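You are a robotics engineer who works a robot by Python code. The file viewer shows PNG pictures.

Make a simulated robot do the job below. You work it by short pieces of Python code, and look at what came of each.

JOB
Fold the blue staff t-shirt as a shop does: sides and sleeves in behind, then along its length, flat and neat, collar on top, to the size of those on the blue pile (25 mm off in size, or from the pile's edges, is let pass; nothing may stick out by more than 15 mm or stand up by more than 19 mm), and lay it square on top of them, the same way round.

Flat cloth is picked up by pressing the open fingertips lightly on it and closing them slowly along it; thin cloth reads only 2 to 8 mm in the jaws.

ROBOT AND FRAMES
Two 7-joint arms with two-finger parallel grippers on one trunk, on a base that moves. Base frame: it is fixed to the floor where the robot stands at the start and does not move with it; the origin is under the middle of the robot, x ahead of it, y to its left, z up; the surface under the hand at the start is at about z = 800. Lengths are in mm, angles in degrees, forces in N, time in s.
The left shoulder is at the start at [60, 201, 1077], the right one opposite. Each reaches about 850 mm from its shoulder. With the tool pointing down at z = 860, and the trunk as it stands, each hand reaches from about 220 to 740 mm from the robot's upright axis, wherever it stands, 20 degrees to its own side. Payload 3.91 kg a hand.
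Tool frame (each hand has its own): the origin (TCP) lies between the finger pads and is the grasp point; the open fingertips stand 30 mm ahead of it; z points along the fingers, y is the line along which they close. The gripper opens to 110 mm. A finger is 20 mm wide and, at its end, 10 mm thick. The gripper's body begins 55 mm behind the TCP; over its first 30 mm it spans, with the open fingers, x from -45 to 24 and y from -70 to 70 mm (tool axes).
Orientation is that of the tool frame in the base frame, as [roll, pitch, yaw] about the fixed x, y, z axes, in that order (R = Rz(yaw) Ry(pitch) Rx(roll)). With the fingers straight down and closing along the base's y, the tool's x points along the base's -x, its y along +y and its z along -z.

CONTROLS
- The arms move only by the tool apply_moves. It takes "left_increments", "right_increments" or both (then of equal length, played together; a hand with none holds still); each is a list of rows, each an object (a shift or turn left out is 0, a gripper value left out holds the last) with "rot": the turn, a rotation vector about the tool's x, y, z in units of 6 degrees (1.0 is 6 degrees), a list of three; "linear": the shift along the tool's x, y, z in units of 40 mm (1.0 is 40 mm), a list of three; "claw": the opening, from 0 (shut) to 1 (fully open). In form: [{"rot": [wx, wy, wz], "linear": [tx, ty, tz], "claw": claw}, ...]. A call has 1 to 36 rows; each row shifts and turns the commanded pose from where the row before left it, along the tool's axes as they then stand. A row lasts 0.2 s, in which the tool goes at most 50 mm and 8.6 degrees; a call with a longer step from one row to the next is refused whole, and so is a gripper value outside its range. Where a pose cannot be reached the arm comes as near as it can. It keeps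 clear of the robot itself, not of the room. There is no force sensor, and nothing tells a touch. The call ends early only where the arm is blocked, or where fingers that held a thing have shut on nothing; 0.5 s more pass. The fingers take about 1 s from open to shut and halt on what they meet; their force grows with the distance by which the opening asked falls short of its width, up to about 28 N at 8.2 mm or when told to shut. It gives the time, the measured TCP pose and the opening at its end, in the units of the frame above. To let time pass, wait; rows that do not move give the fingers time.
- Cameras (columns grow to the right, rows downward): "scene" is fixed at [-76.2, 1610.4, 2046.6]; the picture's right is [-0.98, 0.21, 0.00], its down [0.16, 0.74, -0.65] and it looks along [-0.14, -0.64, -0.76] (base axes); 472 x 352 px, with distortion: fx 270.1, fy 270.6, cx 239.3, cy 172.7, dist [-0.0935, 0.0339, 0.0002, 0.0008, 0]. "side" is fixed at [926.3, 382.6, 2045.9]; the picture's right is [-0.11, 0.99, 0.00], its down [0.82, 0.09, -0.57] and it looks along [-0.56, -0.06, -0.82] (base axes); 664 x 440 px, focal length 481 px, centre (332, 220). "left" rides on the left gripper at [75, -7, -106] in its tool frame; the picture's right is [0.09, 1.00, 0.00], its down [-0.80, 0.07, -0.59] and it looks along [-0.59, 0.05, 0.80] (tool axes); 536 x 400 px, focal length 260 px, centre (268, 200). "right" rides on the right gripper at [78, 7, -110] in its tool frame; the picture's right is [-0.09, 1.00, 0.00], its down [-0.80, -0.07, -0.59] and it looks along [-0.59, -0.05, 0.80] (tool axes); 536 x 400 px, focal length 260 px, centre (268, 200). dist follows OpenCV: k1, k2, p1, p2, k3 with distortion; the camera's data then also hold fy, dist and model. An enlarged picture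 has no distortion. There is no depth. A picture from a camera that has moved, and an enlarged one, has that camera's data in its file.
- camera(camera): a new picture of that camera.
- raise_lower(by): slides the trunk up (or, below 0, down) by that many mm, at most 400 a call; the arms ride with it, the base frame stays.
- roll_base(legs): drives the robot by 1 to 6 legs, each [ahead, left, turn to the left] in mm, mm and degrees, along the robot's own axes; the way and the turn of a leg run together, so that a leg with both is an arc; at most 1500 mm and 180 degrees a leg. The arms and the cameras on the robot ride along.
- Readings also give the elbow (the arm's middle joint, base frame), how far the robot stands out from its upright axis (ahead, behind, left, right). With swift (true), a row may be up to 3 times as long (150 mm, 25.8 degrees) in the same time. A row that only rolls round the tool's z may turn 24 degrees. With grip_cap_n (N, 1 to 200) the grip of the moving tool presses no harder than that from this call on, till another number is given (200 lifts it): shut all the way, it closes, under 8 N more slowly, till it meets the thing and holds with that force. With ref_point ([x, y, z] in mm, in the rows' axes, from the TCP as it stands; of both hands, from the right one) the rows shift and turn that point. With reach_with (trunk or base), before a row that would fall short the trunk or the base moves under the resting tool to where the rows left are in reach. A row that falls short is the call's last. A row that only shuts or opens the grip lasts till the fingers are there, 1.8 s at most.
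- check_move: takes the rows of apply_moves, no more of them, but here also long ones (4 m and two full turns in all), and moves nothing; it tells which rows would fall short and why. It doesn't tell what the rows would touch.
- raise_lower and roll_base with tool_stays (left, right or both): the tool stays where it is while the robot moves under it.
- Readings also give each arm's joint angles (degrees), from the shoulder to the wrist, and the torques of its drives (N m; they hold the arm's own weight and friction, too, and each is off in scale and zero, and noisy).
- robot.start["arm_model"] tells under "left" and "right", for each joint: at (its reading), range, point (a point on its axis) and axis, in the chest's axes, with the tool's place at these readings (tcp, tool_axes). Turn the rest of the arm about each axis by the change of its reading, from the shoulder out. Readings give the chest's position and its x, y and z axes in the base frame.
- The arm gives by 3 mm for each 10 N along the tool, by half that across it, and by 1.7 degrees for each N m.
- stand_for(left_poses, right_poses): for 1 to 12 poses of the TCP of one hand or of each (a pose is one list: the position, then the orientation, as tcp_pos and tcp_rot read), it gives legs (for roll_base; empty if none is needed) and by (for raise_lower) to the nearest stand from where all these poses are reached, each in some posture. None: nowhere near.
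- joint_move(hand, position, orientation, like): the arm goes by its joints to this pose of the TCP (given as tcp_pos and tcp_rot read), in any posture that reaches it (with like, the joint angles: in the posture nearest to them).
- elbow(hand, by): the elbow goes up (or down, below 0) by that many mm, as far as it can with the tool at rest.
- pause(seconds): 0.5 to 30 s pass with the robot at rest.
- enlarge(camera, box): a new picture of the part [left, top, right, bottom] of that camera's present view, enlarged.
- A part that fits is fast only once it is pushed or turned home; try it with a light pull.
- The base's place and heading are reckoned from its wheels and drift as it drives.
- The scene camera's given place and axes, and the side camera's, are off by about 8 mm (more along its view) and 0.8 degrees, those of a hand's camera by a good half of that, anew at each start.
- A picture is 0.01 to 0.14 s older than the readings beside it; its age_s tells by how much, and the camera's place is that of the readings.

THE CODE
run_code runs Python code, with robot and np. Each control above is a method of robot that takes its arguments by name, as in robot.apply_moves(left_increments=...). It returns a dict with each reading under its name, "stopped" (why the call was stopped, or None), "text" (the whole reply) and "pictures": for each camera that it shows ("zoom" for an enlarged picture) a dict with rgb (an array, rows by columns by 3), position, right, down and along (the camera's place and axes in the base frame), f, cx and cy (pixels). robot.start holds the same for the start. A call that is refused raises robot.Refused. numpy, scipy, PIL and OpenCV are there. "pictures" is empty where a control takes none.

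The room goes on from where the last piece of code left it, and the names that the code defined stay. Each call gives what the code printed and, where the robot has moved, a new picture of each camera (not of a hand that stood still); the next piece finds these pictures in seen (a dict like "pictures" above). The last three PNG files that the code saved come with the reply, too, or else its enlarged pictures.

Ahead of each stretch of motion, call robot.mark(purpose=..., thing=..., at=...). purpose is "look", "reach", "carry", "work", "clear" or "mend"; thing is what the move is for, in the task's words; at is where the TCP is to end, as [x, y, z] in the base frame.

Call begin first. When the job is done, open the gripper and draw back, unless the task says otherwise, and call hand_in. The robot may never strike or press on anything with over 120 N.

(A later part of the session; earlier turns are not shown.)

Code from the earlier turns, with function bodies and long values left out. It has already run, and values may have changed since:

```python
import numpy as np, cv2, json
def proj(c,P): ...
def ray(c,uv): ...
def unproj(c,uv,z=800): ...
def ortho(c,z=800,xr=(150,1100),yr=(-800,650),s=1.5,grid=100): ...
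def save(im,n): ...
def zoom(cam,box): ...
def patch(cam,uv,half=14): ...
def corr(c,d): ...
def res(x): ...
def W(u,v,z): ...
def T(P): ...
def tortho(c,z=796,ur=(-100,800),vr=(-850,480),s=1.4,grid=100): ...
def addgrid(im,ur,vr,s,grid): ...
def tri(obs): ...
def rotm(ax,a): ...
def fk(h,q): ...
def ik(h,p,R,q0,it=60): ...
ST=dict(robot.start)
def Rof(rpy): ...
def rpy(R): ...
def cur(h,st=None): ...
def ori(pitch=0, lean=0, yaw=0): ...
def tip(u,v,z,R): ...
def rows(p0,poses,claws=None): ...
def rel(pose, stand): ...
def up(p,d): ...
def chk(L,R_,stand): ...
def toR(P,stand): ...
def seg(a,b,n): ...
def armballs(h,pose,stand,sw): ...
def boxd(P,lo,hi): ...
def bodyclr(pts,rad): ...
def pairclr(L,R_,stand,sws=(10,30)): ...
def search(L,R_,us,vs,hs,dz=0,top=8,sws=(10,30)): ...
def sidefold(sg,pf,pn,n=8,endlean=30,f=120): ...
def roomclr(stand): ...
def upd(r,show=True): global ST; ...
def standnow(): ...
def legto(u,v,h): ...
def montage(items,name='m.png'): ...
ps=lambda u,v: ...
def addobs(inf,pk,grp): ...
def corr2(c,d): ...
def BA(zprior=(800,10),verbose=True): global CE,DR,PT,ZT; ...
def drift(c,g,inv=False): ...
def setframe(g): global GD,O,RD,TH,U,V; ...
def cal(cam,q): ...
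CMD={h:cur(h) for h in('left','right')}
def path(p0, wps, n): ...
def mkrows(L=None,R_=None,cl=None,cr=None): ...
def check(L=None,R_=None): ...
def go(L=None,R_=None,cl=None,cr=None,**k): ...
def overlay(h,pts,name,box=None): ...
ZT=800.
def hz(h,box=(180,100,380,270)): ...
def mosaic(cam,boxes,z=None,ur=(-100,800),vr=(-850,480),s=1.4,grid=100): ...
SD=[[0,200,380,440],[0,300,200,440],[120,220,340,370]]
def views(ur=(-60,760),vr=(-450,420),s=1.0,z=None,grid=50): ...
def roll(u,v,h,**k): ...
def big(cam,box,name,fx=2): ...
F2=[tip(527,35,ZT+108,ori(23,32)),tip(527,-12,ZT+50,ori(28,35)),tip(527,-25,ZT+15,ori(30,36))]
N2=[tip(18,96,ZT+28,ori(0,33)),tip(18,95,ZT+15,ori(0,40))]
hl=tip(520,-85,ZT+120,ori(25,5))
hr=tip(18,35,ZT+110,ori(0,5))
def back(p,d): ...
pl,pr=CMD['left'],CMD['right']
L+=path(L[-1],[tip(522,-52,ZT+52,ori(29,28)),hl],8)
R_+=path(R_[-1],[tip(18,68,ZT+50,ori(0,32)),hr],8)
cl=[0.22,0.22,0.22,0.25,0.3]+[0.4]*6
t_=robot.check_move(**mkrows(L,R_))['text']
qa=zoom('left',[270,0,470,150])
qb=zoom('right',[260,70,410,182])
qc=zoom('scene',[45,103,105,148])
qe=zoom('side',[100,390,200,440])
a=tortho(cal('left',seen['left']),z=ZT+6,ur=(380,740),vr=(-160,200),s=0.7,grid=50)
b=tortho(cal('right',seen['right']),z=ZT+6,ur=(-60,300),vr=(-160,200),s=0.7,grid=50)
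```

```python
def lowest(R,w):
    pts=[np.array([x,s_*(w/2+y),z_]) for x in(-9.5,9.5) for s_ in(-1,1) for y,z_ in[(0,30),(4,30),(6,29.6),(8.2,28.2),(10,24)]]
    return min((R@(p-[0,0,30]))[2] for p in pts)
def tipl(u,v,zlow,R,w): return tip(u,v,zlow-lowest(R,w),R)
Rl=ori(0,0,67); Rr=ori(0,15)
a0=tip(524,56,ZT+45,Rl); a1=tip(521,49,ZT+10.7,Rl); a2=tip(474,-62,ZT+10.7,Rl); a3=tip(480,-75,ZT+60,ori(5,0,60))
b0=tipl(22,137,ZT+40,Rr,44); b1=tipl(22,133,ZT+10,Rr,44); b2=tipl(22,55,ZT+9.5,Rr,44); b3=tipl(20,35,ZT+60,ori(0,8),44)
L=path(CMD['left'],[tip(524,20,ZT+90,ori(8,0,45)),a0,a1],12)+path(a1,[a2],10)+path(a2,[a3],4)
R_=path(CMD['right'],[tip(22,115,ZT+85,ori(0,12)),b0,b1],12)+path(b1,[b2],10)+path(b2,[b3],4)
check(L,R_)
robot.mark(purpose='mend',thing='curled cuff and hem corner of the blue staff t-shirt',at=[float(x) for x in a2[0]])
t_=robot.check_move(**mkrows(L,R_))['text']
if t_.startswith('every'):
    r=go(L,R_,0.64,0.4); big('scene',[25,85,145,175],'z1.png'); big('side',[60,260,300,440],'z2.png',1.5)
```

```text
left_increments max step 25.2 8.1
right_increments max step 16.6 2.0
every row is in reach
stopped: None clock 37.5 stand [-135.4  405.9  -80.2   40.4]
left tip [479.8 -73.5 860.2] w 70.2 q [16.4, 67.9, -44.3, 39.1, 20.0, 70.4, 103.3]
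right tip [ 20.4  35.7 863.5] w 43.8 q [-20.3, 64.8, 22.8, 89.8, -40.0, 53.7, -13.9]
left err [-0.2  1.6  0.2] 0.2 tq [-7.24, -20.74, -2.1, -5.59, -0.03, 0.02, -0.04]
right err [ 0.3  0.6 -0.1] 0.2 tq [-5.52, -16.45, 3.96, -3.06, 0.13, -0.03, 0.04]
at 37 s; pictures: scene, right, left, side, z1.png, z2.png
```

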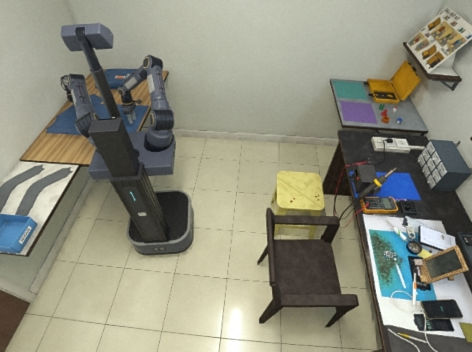

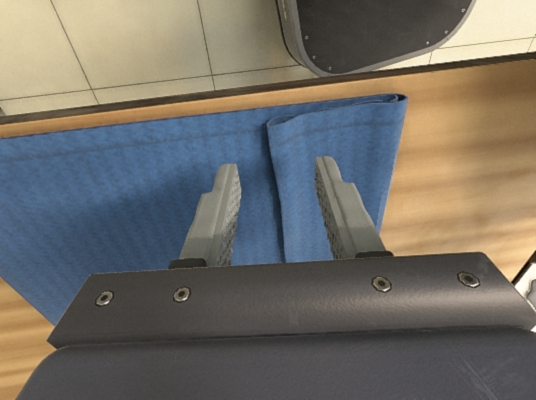

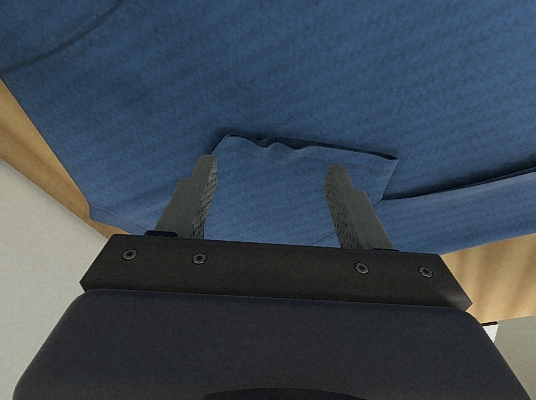

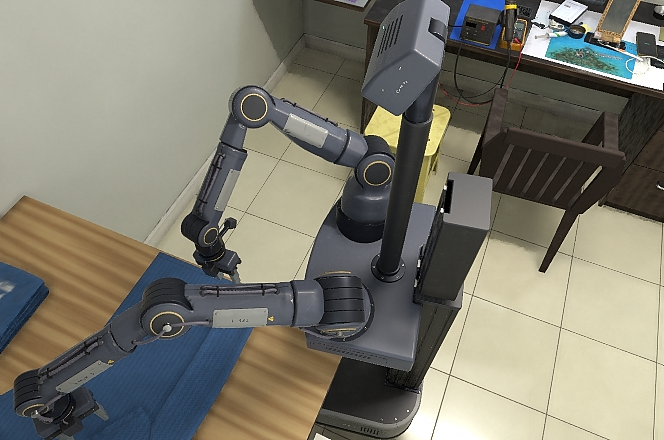

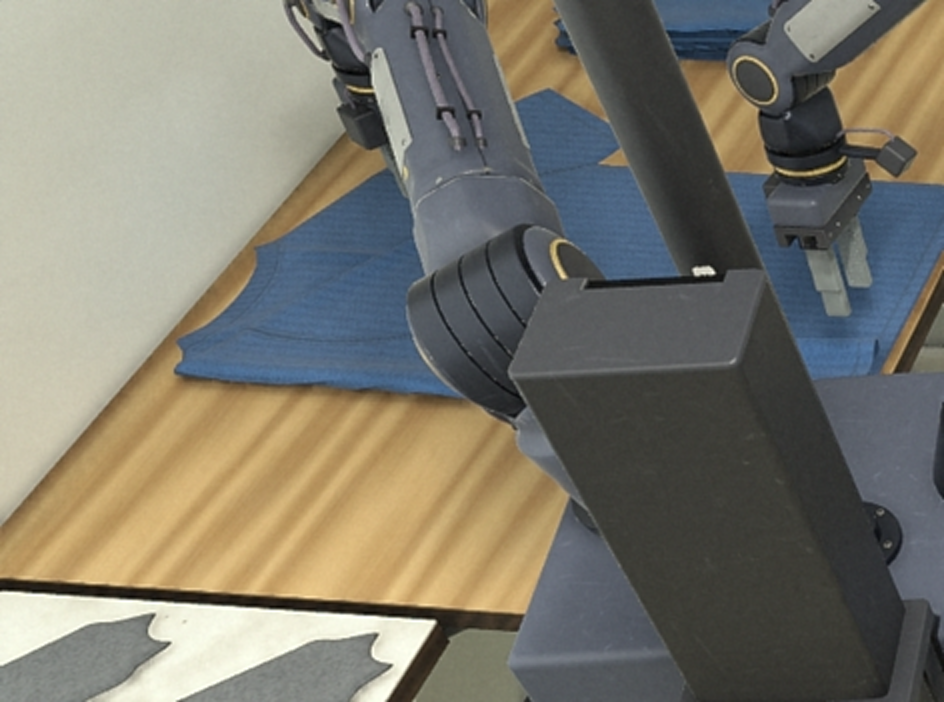

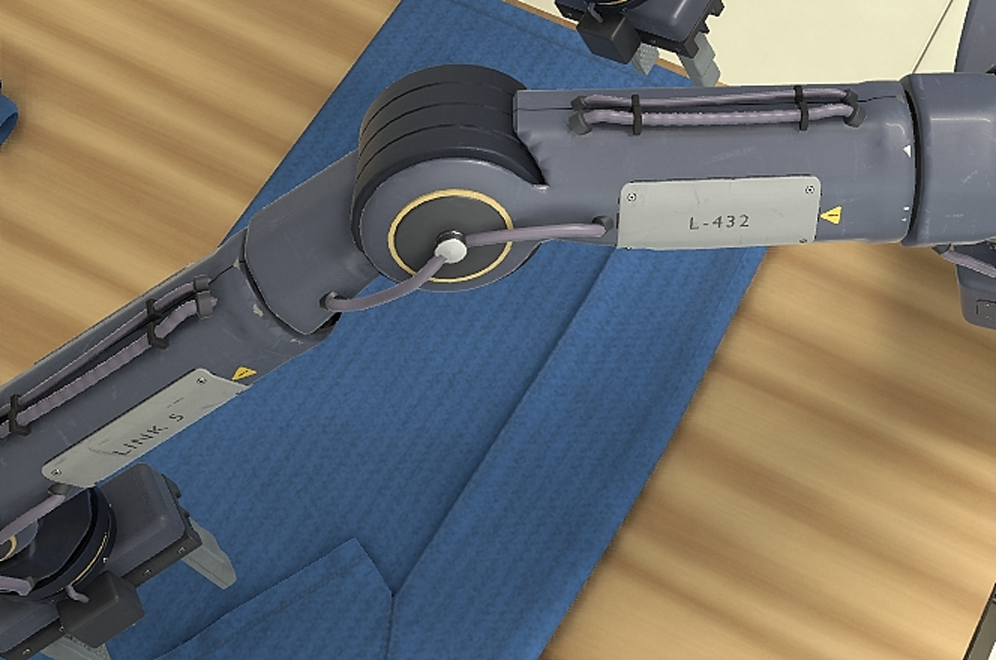

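```python
for v0,pf,ride,el in((140,10,100,30),(140,12,100,35),(150,12,100,35),(130,8,100,30)):
    st=np.array([-135,v0,-80,40.]); st2=st+[0,ride,0,0]
    Lp=[rel(p,st) for p in[tip(520,-320,ZT+60,ori(pf,0)),tip(527,-325,ZT+3,ori(pf,0)),tip(527,-195,ZT+150,ori(10,-25))]]+[rel(p,st2) for p in[tip(527,-20,ZT+108,ori(5,-32)),tip(527,44,ZT+17,ori(0,-35))]]
    Rp=[rel(p,st) for p in[tip(17,-200,ZT+60,ori()),tip(17,-200,ZT+3,ori()),tip(17,-182,ZT+38,ori(0,-22))]]+[rel(p,st2) for p in[tip(17,-80,ZT+28,ori(0,-el)),tip(17,-79,ZT+15,ori(0,-el))]]
    print(v0,pf,ride,el,robot.check_move(**mkrows(Lp,Rp))['text'].split('\nat ')[0], round(pairclr(tip(527,44,ZT+17,ori(0,-35)),tip(17,-79,ZT+15,ori(0,-el)),st2)))
```

```text
140 10 100 30 every row is in reach 25
140 12 100 35 right hand would fall short: row 5 (row 5: the arm would meet the robot's body; short by 13.0 mm and 1.0 degrees; the last pose is in reach with the trunk moved by -50.0 mm; with reach_with the robot looks for a place from which the rows are in reach) 8
150 12 100 35 right hand would fall short: row 5 (row 5: the arm would meet the robot's body; short by 4.0 mm and 0.0 degrees; the last pose is in reach with the trunk moved by -50.0 mm; with reach_with the robot looks for a place from which the rows are in reach) 12
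130 8 100 30 every row is in reach 16
at 37 s; pictures: scene, side
```

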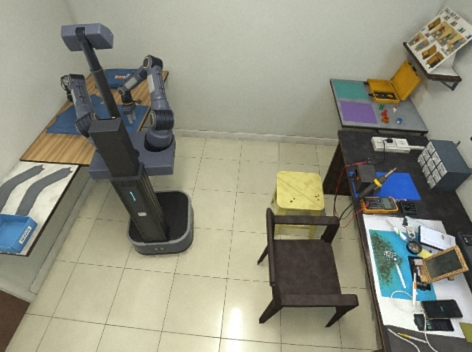

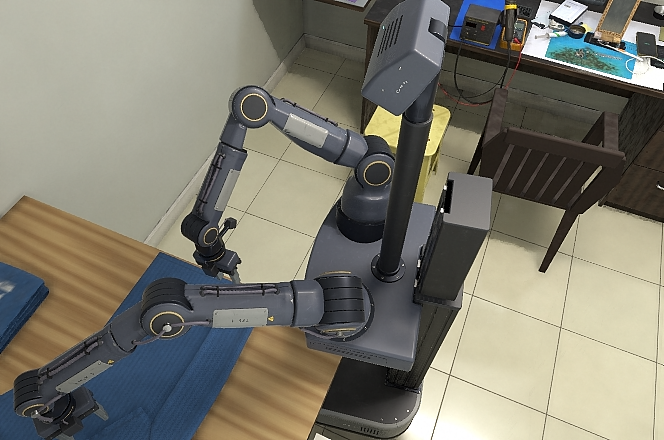

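```python
robot.mark(purpose='reach',thing='right sleeve and hem corner of the blue staff t-shirt',at=[float(x) for x in tip(527,-325,ZT+3,ori(10))[0]])
r=roll(-135,145,-80)
a=tortho(cal('left',seen['left']),z=ZT+3,ur=(340,700),vr=(-480,-120),s=0.7,grid=50); b=tortho(cal('right',seen['right']),z=ZT+3,ur=(-60,300),vr=(-400,-40),s=0.7,grid=50)
save(np.hstack([a,b]),'z2.png'); views(vr=(-400,300),s=0.9)
```

```text
stopped: None clock 39.7 stand [-133.6  141.4  -80.1   40.4]
left tip [ 479.5 -333.9  859.7] w 70.2 q [16.4, 67.9, -44.3, 39.1, 20.1, 70.3, 103.3]
right tip [  19.6 -227.4  863.7] w 43.8 q [-20.2, 64.8, 22.8, 89.8, -40.0, 53.8, -14.0]
at 40 s; pictures: scene, right, left, side, z2.png, t1.png, t2.png
```

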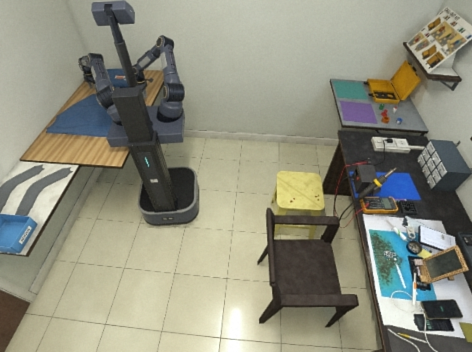

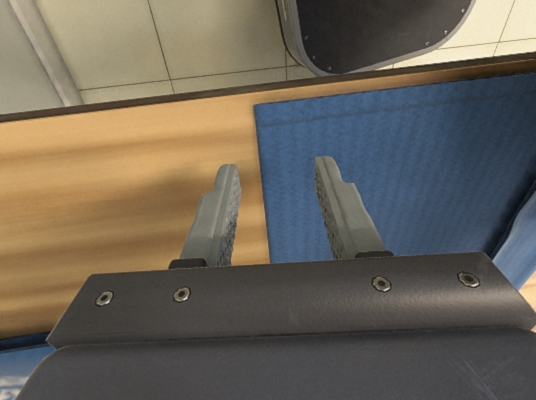

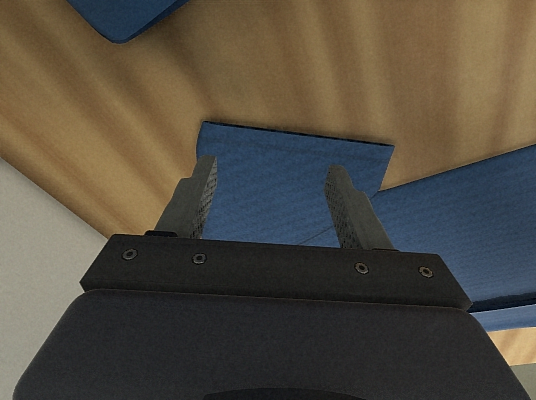

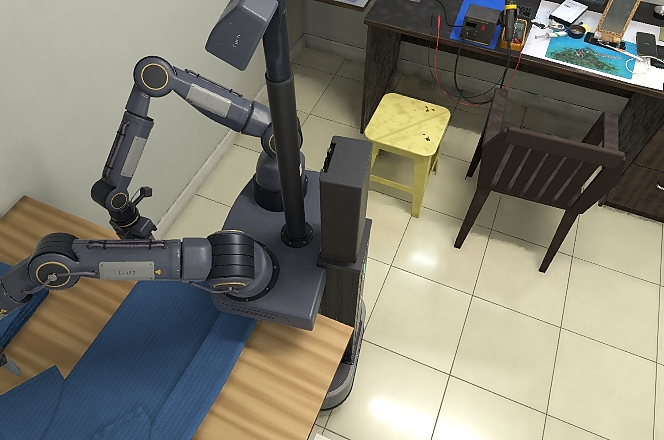

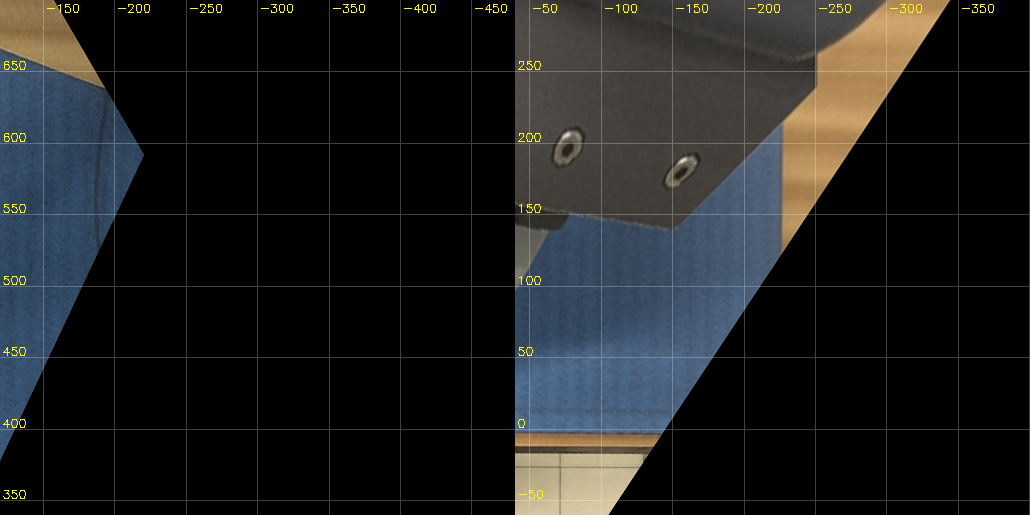

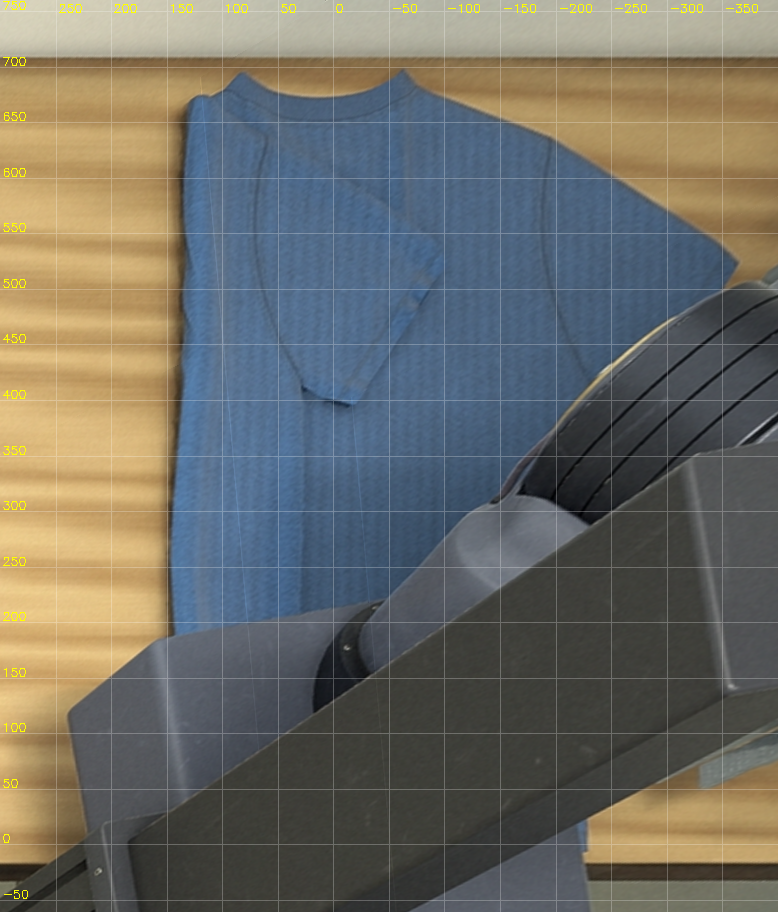

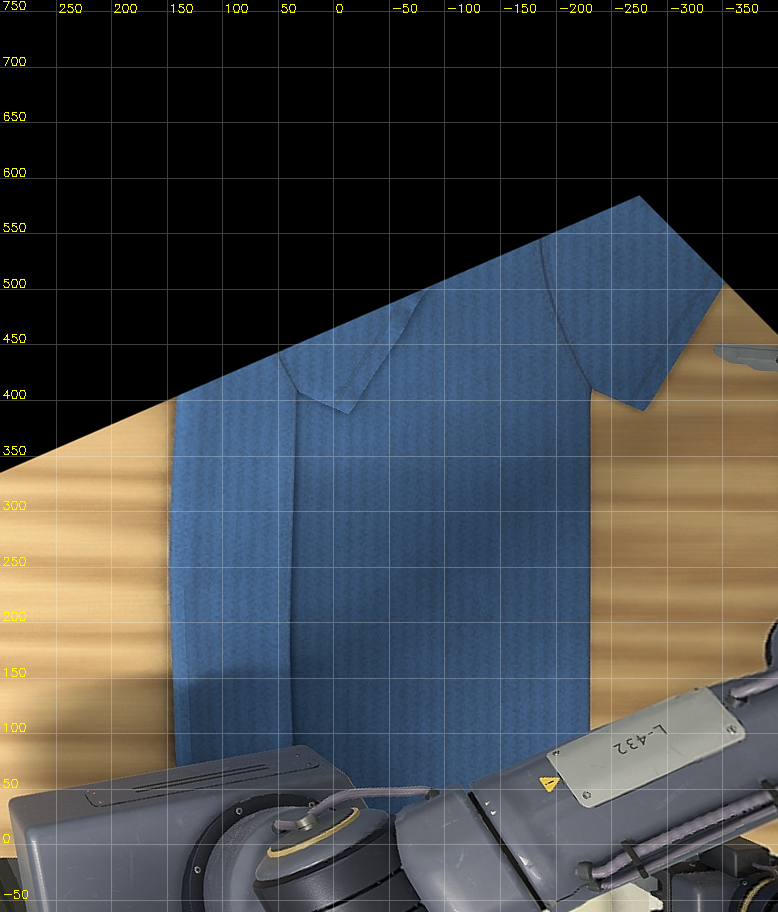

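```python
cl_=cal('left',seen['left']); cr_=cal('right',seen['right'])
for n,c_,p in(('tipR',cl_,(203.5,121.5)),('slvR',cl_,(394.5,145.5)),('pitR',cl_,(379,190.5)),('hemR',cr_,(254.5,104.5))): print(n,T(unproj(c_,p,ZT+3)).round(1))
for zz in(812,820,832): print('pile corner',zz,T(unproj(cl_,(118,44),zz)).round(1),T(unproj(cl_,(188,0),zz)).round(1),T(unproj(cl_,(66,0),zz)).round(1))
print('table edge',[T(unproj(cr_,p,ZT)).round(1) for p in((0,121),(250,91),(500,60))])
PL4=seen['left']; PLz4=zoom('left',[40,0,220,100]); save(PLz4['rgb'],'z1.png')
```

```text
tipR [ 524.4 -365.   803. ]
slvR [ 391.6 -281.2  803. ]
pitR [ 411.2 -237.3  803. ]
hemR [  -4.6 -231.6  803. ]
pile corner 812 [ 540.1 -432.5  812. ] [ 487.2 -432.   812. ] [ 550.4 -461.3  812. ]
pile corner 820 [ 535.7 -432.1  820. ] [ 485.1 -431.6  820. ] [ 545.5 -459.6  820. ]
pile corner 832 [ 529.1 -431.4  832. ] [ 482. -431.  832.] [ 538.3 -457.1  832. ]
table edge [array([ -13.7, -400.9,  800. ]), array([ -13.3, -233.5,  800. ]), array([-13.6, -42.8, 800. ])]
at 40 s; pictures: z1.png
```

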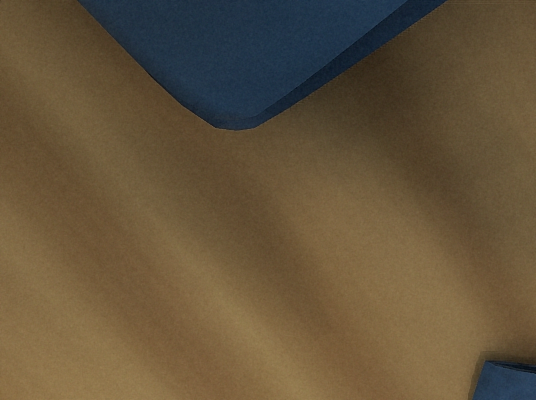

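```python
Rl=ori(10,0); gl=tipl(517,-327,ZT+0.3,Rl,44); gr=tip(13,-200.5,ZT-0.3,ori())
L=path(CMD['left'],[up(gl,32),gl],12); R_=path(CMD['right'],[up(gr,25),gr],12)
check(L,R_)
if robot.check_move(**mkrows(L,R_))['text'].startswith('every'):
    r=go(L,R_,0.4,0.4)
```

```text
left_increments max step 23.0 6.8
right_increments max step 7.6 1.3
every row is in reach
stopped: None clock 42.5 stand [-133.6  141.5  -80.1   40.8]
left tip [ 516.8 -326.9  805.2] w 44.4 q [21.4, 69.3, -34.8, 43.1, 9.6, 53.5, 45.4]
right tip [  13.1 -199.8  802.5] w 43.8 q [-29.2, 68.5, 12.5, 98.3, -50.3, 37.4, 1.8]
left err [-0.2  0.1  3.2] 0.1 tq [-5.49, -17.27, -0.86, -4.07, 0.11, 0.0, -0.06]
right err [0.  0.6 2.8] 0.2 tq [-3.97, -12.34, 2.68, -1.97, 0.13, -0.07, -0.06]
at 43 s; pictures: scene, right, left, side
```

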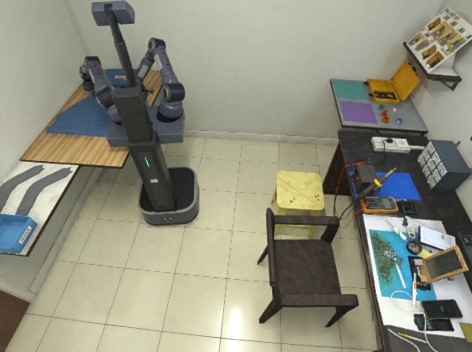

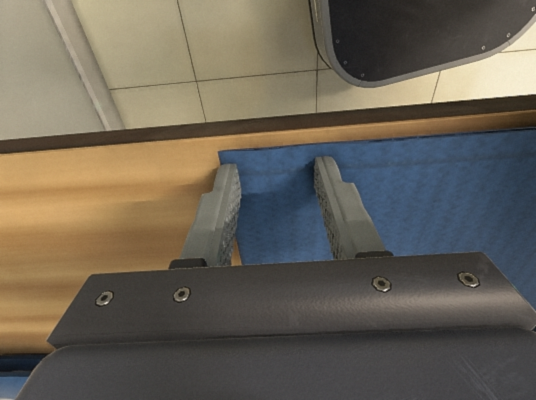

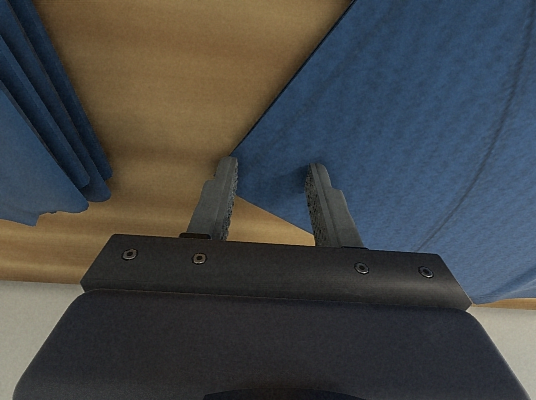

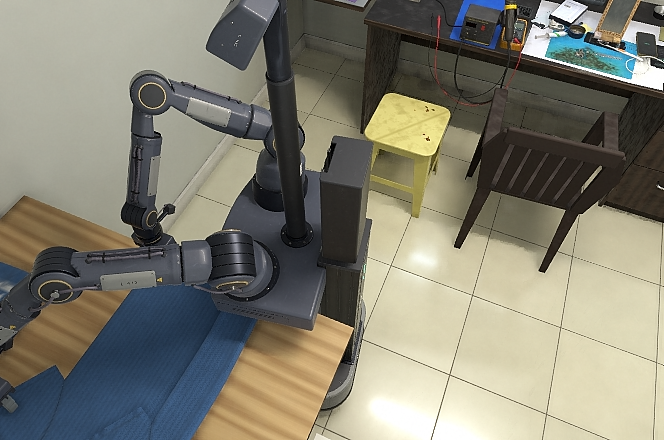

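```python
PL5=seen['left']; PLz5=zoom('left',[0,100,170,240]); save(PLz5['rgb'],'z1.png')
robot.mark(purpose='work',thing='pinch the right sleeve and hem corner of the blue staff t-shirt',at=[float(x) for x in gl[0]])
cl=[0.3,0.2,0.1,0]
r=go([gl]*4,[gr]*4,cl=cl,cr=cl)
save(np.hstack([hz('left'),hz('right')]),'m.png'); save(mosaic('side',SD,ur=(-60,600),vr=(-400,300),s=0.9,grid=50),'t2.png')
```

```text
stopped: None clock 49.5 stand [-133.6  141.5  -80.1   40.5]
left tip [ 517.3 -327.   805.2] w 3.8 q [21.1, 69.2, -35.0, 43.5, 9.3, 53.0, 45.4]
right tip [  13.8 -199.9  802.6] w 4.3 q [-29.2, 68.4, 12.5, 98.4, -50.4, 37.1, 2.0]
left err [0.1 0.  3.2] 0.5 tq [-6.07, -16.73, -0.94, -3.59, 0.12, 0.16, -0.02]
right err [0.7 0.6 2.9] 0.4 tq [-3.74, -12.55, 1.72, -1.31, 0.06, 0.25, 0.0]
at 50 s; pictures: scene, right, left, side, z1.png, m.png, t2.png
```

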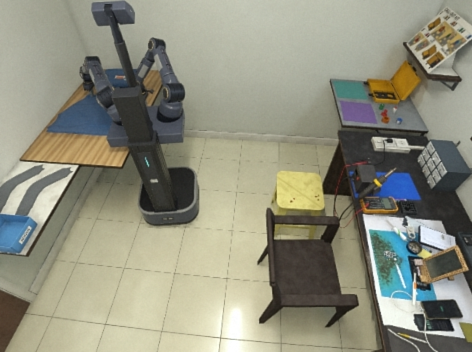

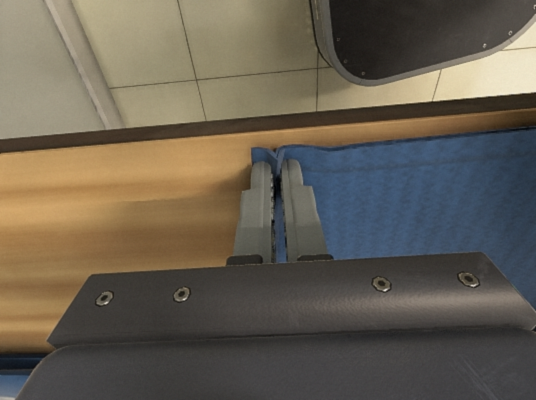

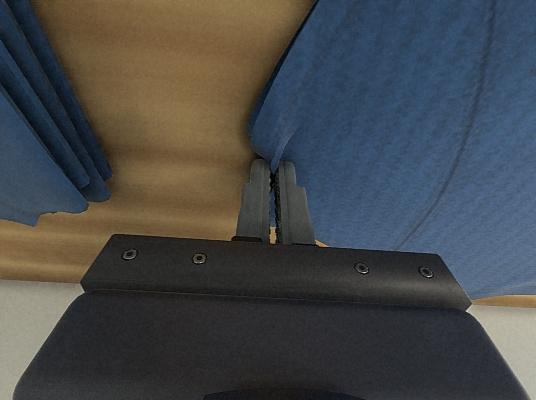

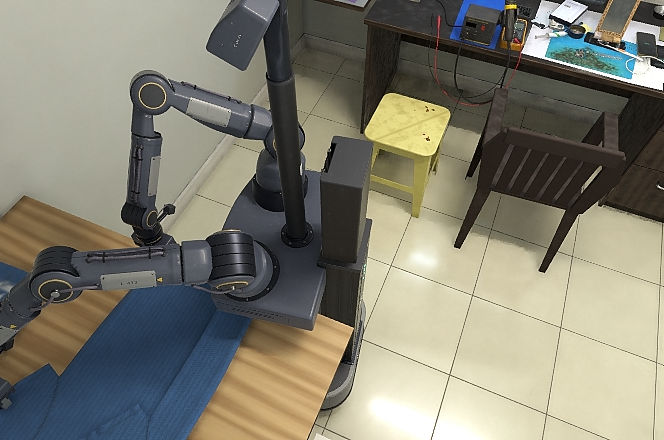

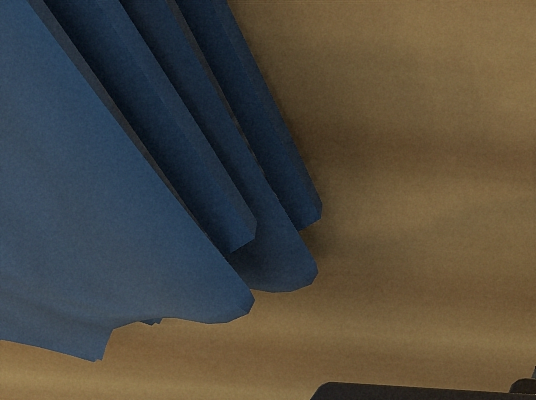

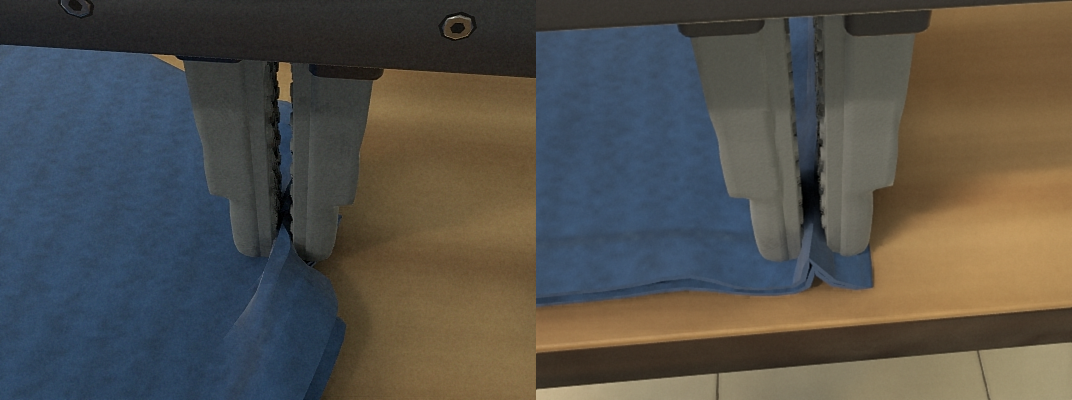

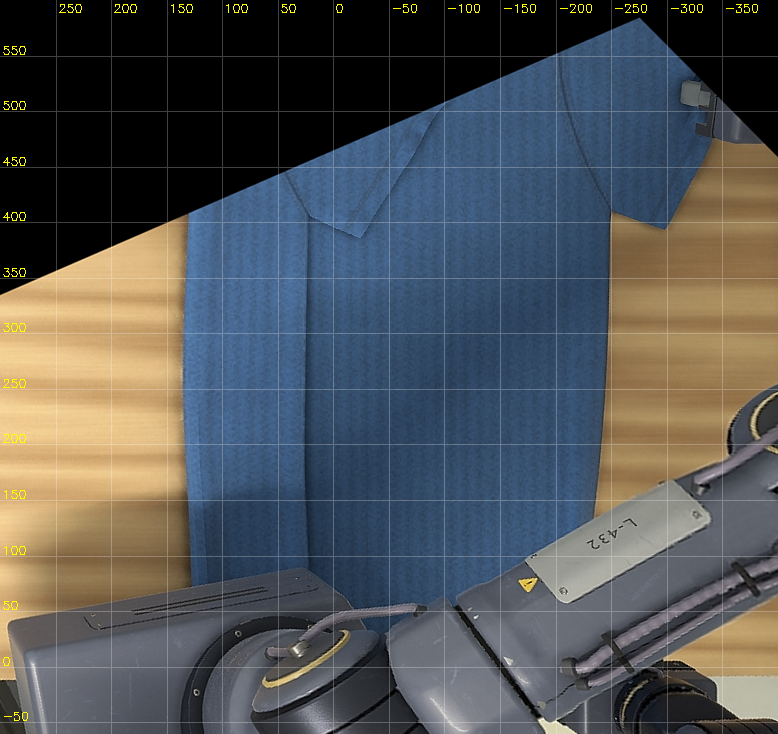

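```python
F1=[tip(517,-312,ZT+55,ori(9,-6)),tip(517,-262,ZT+118,ori(7,-16)),tip(517,-197,ZT+145,ori(5,-25))]
N1=[tip(13,-195,ZT+17,ori(0,-6)),tip(13,-190,ZT+28,ori(0,-14)),tip(13,-184,ZT+35,ori(0,-22))]
L=path(CMD['left'],F1,9); R_=path(CMD['right'],N1,9)
robot.mark(purpose='work',thing='fold the right side and sleeve of the blue staff t-shirt in',at=[float(x) for x in tip(517,17,ZT+19,ori(0,-36))[0]])
t_=robot.check_move(**mkrows(L,R_))['text']; print(t_[:150])
if t_.startswith('every'):
    r=go(L,R_)
    if not r['stopped'] and min(ST['left_gripper_width'],ST['right_gripper_width'])>1.5:
        s0=standnow(); r=roll(s0[0],s0[1]+88,s0[2])
big('scene',[25,85,145,175],'z1.png')
```

```text
every row is in reach
stopped: None clock 52.0 stand [-133.6  141.5  -80.1   40.5]
left tip [ 516.7 -196.6  945.7] w 3.8 q [39.4, 28.8, -15.5, 86.2, 25.4, 36.1, 9.2]
right tip [  12.7 -183.9  835.2] w 4.1 q [-57.7, 64.4, -5.3, 110.4, -67.3, 28.7, 37.2]
left err [-0.5  0.3  0.7] 0.3 tq [-4.35, -15.87, 0.03, -5.57, 0.21, -0.09, 0.03]
right err [-0.2 -0.1  0.3] 0.3 tq [-2.68, -14.08, 0.46, -2.76, -0.09, 0.4, -0.07]
stopped: None clock 53.5 stand [-138.7  225.7  -80.2   40.5]
left tip [ 518.2 -111.   945.7] w 3.8 q [39.6, 28.8, -15.4, 86.1, 25.5, 36.2, 9.0]
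right tip [ 14.2 -99.  835.4] w 4.1 q [-58.0, 64.5, -5.5, 110.4, -67.4, 28.6, 37.6]
at 54 s; pictures: scene, right, left, side, z1.png
```

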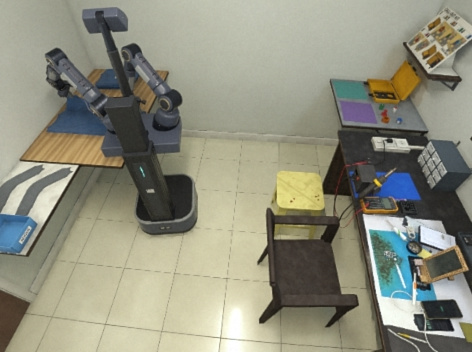

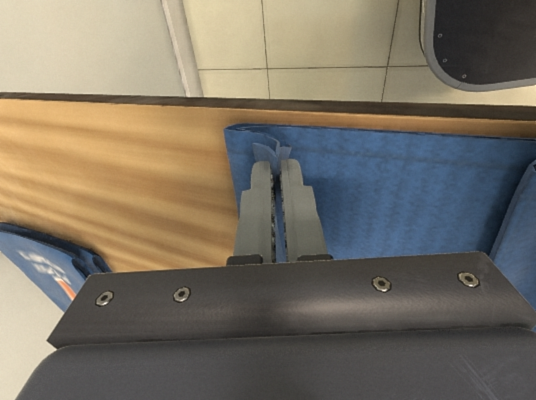

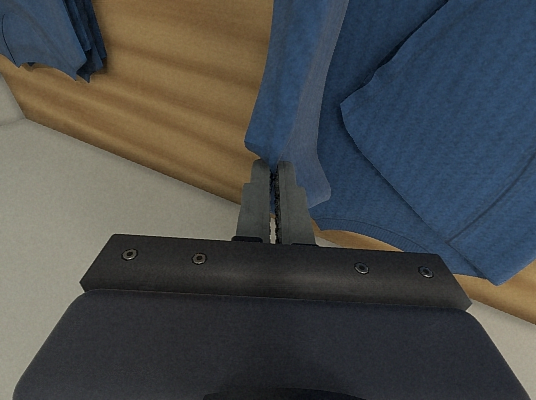

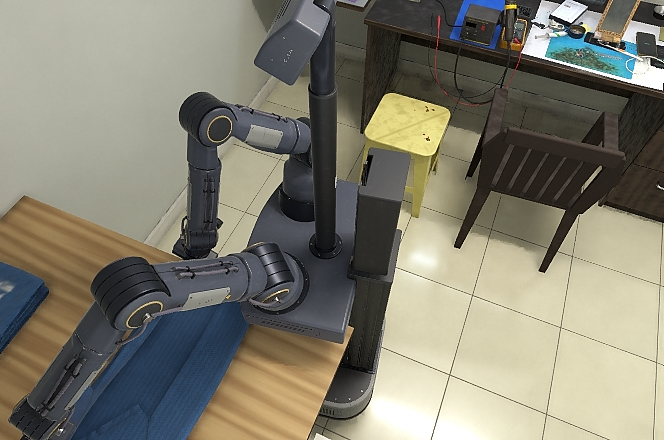

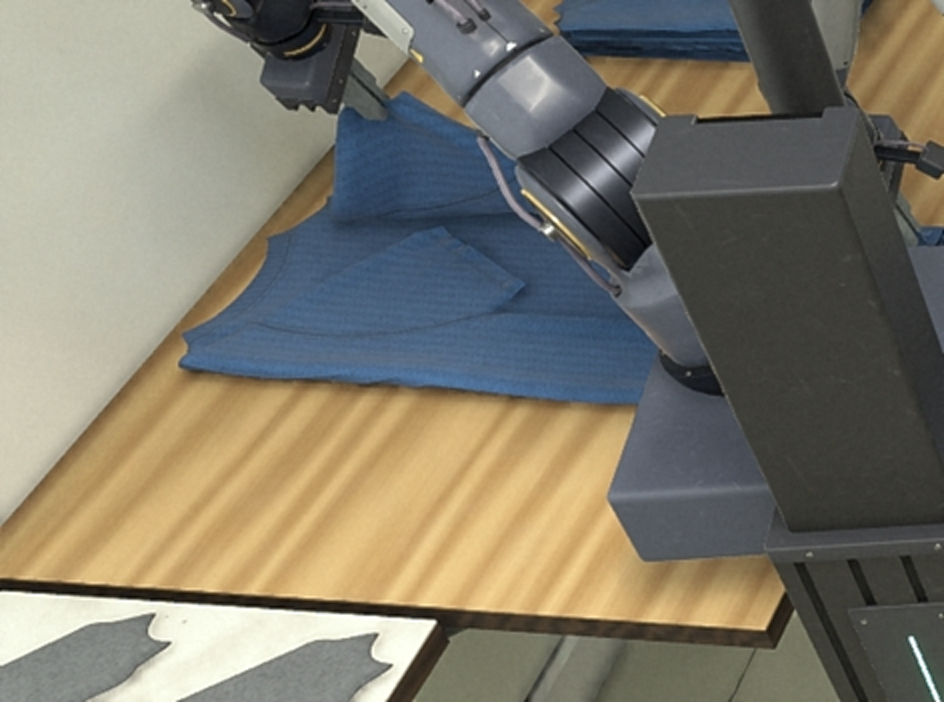

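```python
F2=[tip(517,-42,ZT+110,ori(3,-32)),tip(517,2,ZT+55,ori(0,-35)),tip(517,15,ZT+20,ori(0,-36))]; N2=[tip(13,-95,ZT+26,ori(0,-26)),tip(13,-93,ZT+14,ori(0,-28))]
L=path(CMD['left'],F2,10); R_=path(CMD['right'],N2,10)
t_=robot.check_move(**mkrows(L,R_))['text']; print(t_[:200])
if t_.startswith('every'):
    r=go(L,R_); big('scene',[25,85,145,175],'z1.png'); views(vr=(-300,250),s=0.9)
```

```text
every row is in reach
stopped: None clock 56.7 stand [-138.8  225.6  -80.2   40.5]
left tip [516.5  14.7 820.2] w 3.8 q [76.3, 40.9, 3.3, 90.8, 51.1, 37.5, -39.2]
right tip [ 13.  -93.4 814.3] w 4.1 q [-67.8, 70.9, -12.2, 111.3, -75.5, 25.0, 53.7]
left err [-0.5 -0.4  0.2] 0.1 tq [-2.45, -17.16, 0.69, -3.43, 0.22, 0.34, 0.03]
right err [-0.  -0.5  0.3] 0.1 tq [-2.29, -14.48, -0.51, -2.14, -0.04, 0.59, -0.08]
at 57 s; pictures: scene, right, left, side, z1.png, t1.png, t2.png
```

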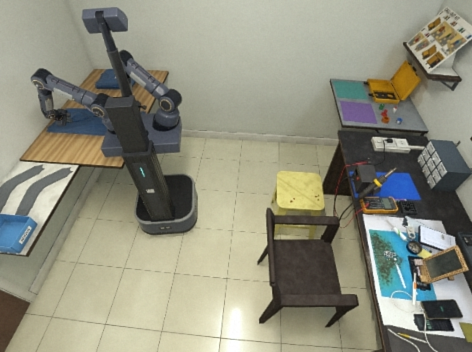

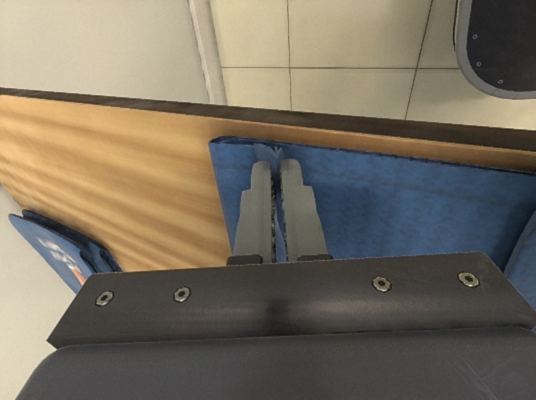

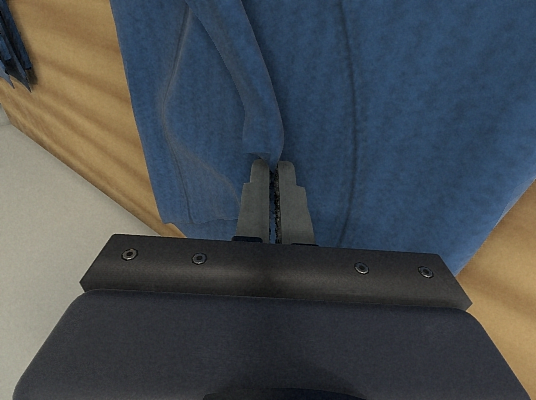

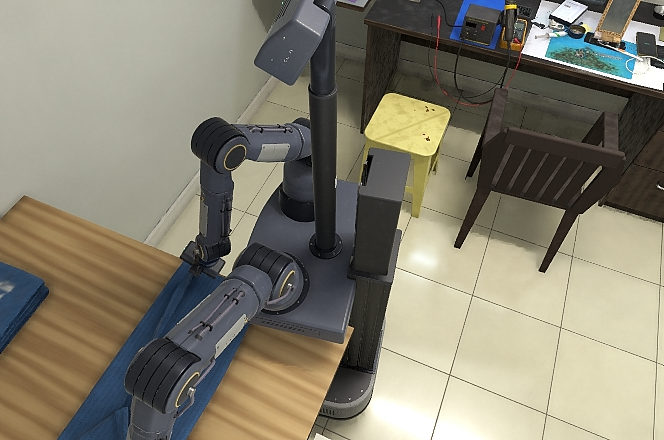

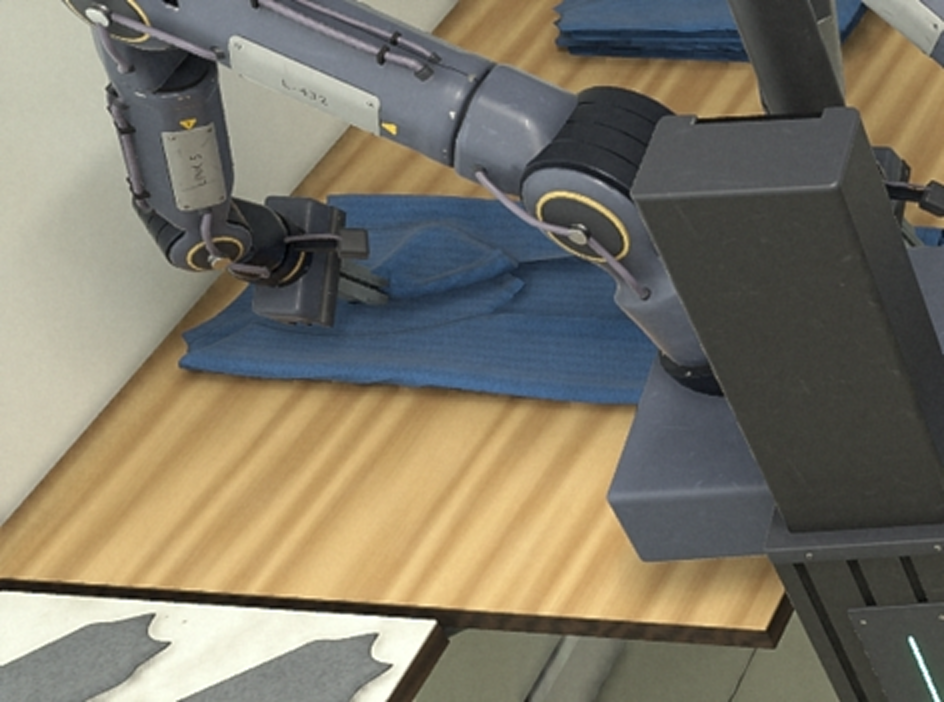

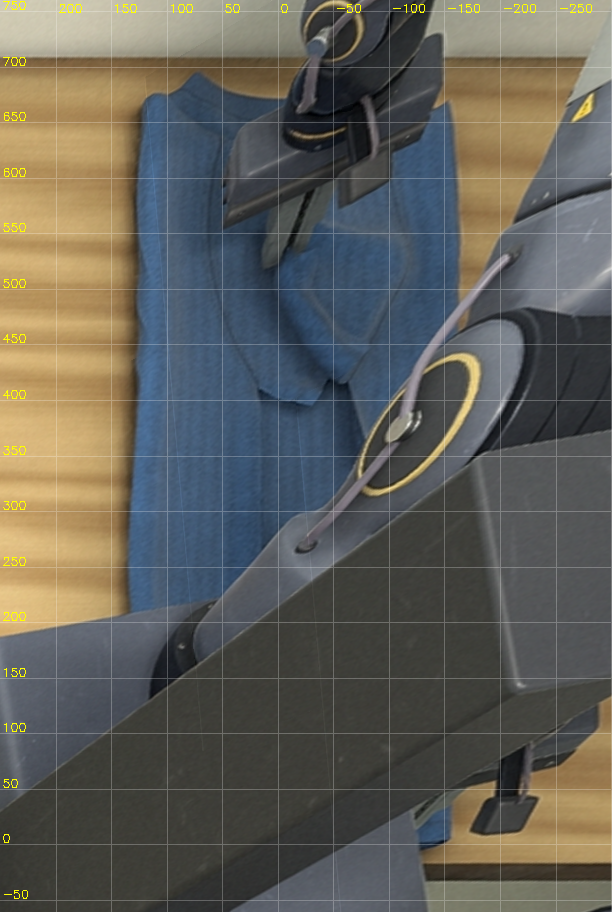

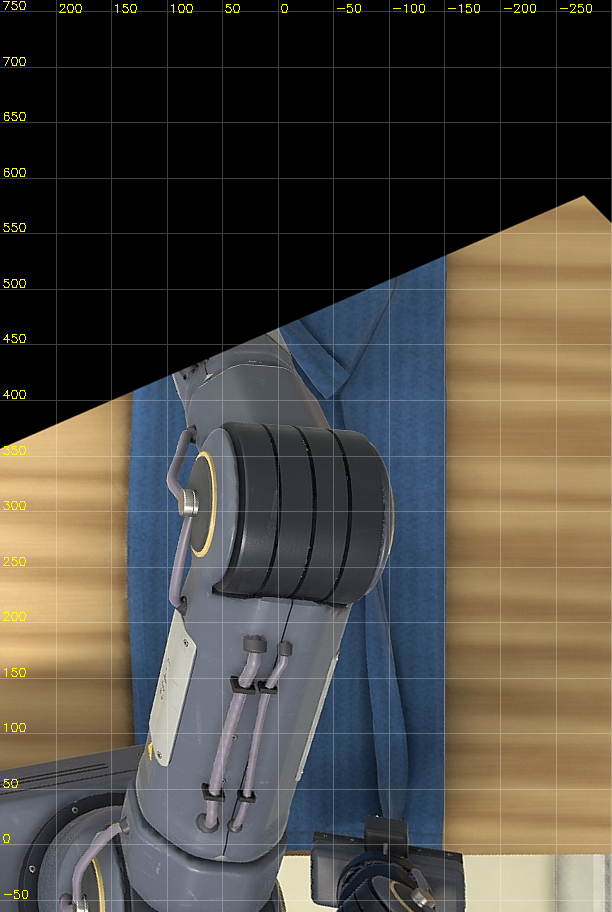

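```python
L=path(CMD['left'],[tip(515,28,ZT+30,ori(0,-36)),tip(514,40,ZT+23,ori(0,-36))],5); R_=path(CMD['right'],[tip(13,-84,ZT+14,ori(0,-25))],5)
t_=robot.check_move(**mkrows(L,R_))['text']; print(t_[:200])
if t_.startswith('every'):
    r=go(L,R_); big('scene',[45,95,125,150],'z1.png'); save(mosaic('side',SD,z=ZT+7,ur=(-60,600),vr=(-300,250),s=0.9,grid=50),'t2.png')
    save(tortho(cal('left',r['pictures']['left']),z=ZT+8,ur=(380,740),vr=(-200,160),s=0.7,grid=50),'t1.png')
```

```text
every row is in reach
stopped: None clock 58.1 stand [-138.7  225.6  -80.2   40.5]
left tip [513.7  39.9 822.5] w 3.8 q [79.3, 39.9, 3.1, 92.1, 51.1, 39.3, -41.9]
right tip [ 12.9 -84.4 814. ] w 4.1 q [-65.4, 69.5, -9.9, 111.6, -73.1, 25.0, 50.0]
left err [-0.3 -0.1 -0.5] 0.2 tq [-1.39, -18.29, 0.78, -3.16, 0.33, 0.51, -0.04]
right err [-0.1 -0.4  0. ] 0.0 tq [-2.8, -14.79, -0.05, -1.83, -0.05, 0.48, -0.05]
Traceback (most recent call last):
  File "code44", line 6, in <module>
    save(tortho(cal('left',r['pictures']['left']),z=ZT+8,ur=(380,740),vr=(-200,160),s=0.7,grid=50),'t1.png')
                           ~~~~~~~~~~~~~^^^^^^^^
KeyError: 'left'
at 58 s; pictures: scene, right, left, side, z1.png, t2.png
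```

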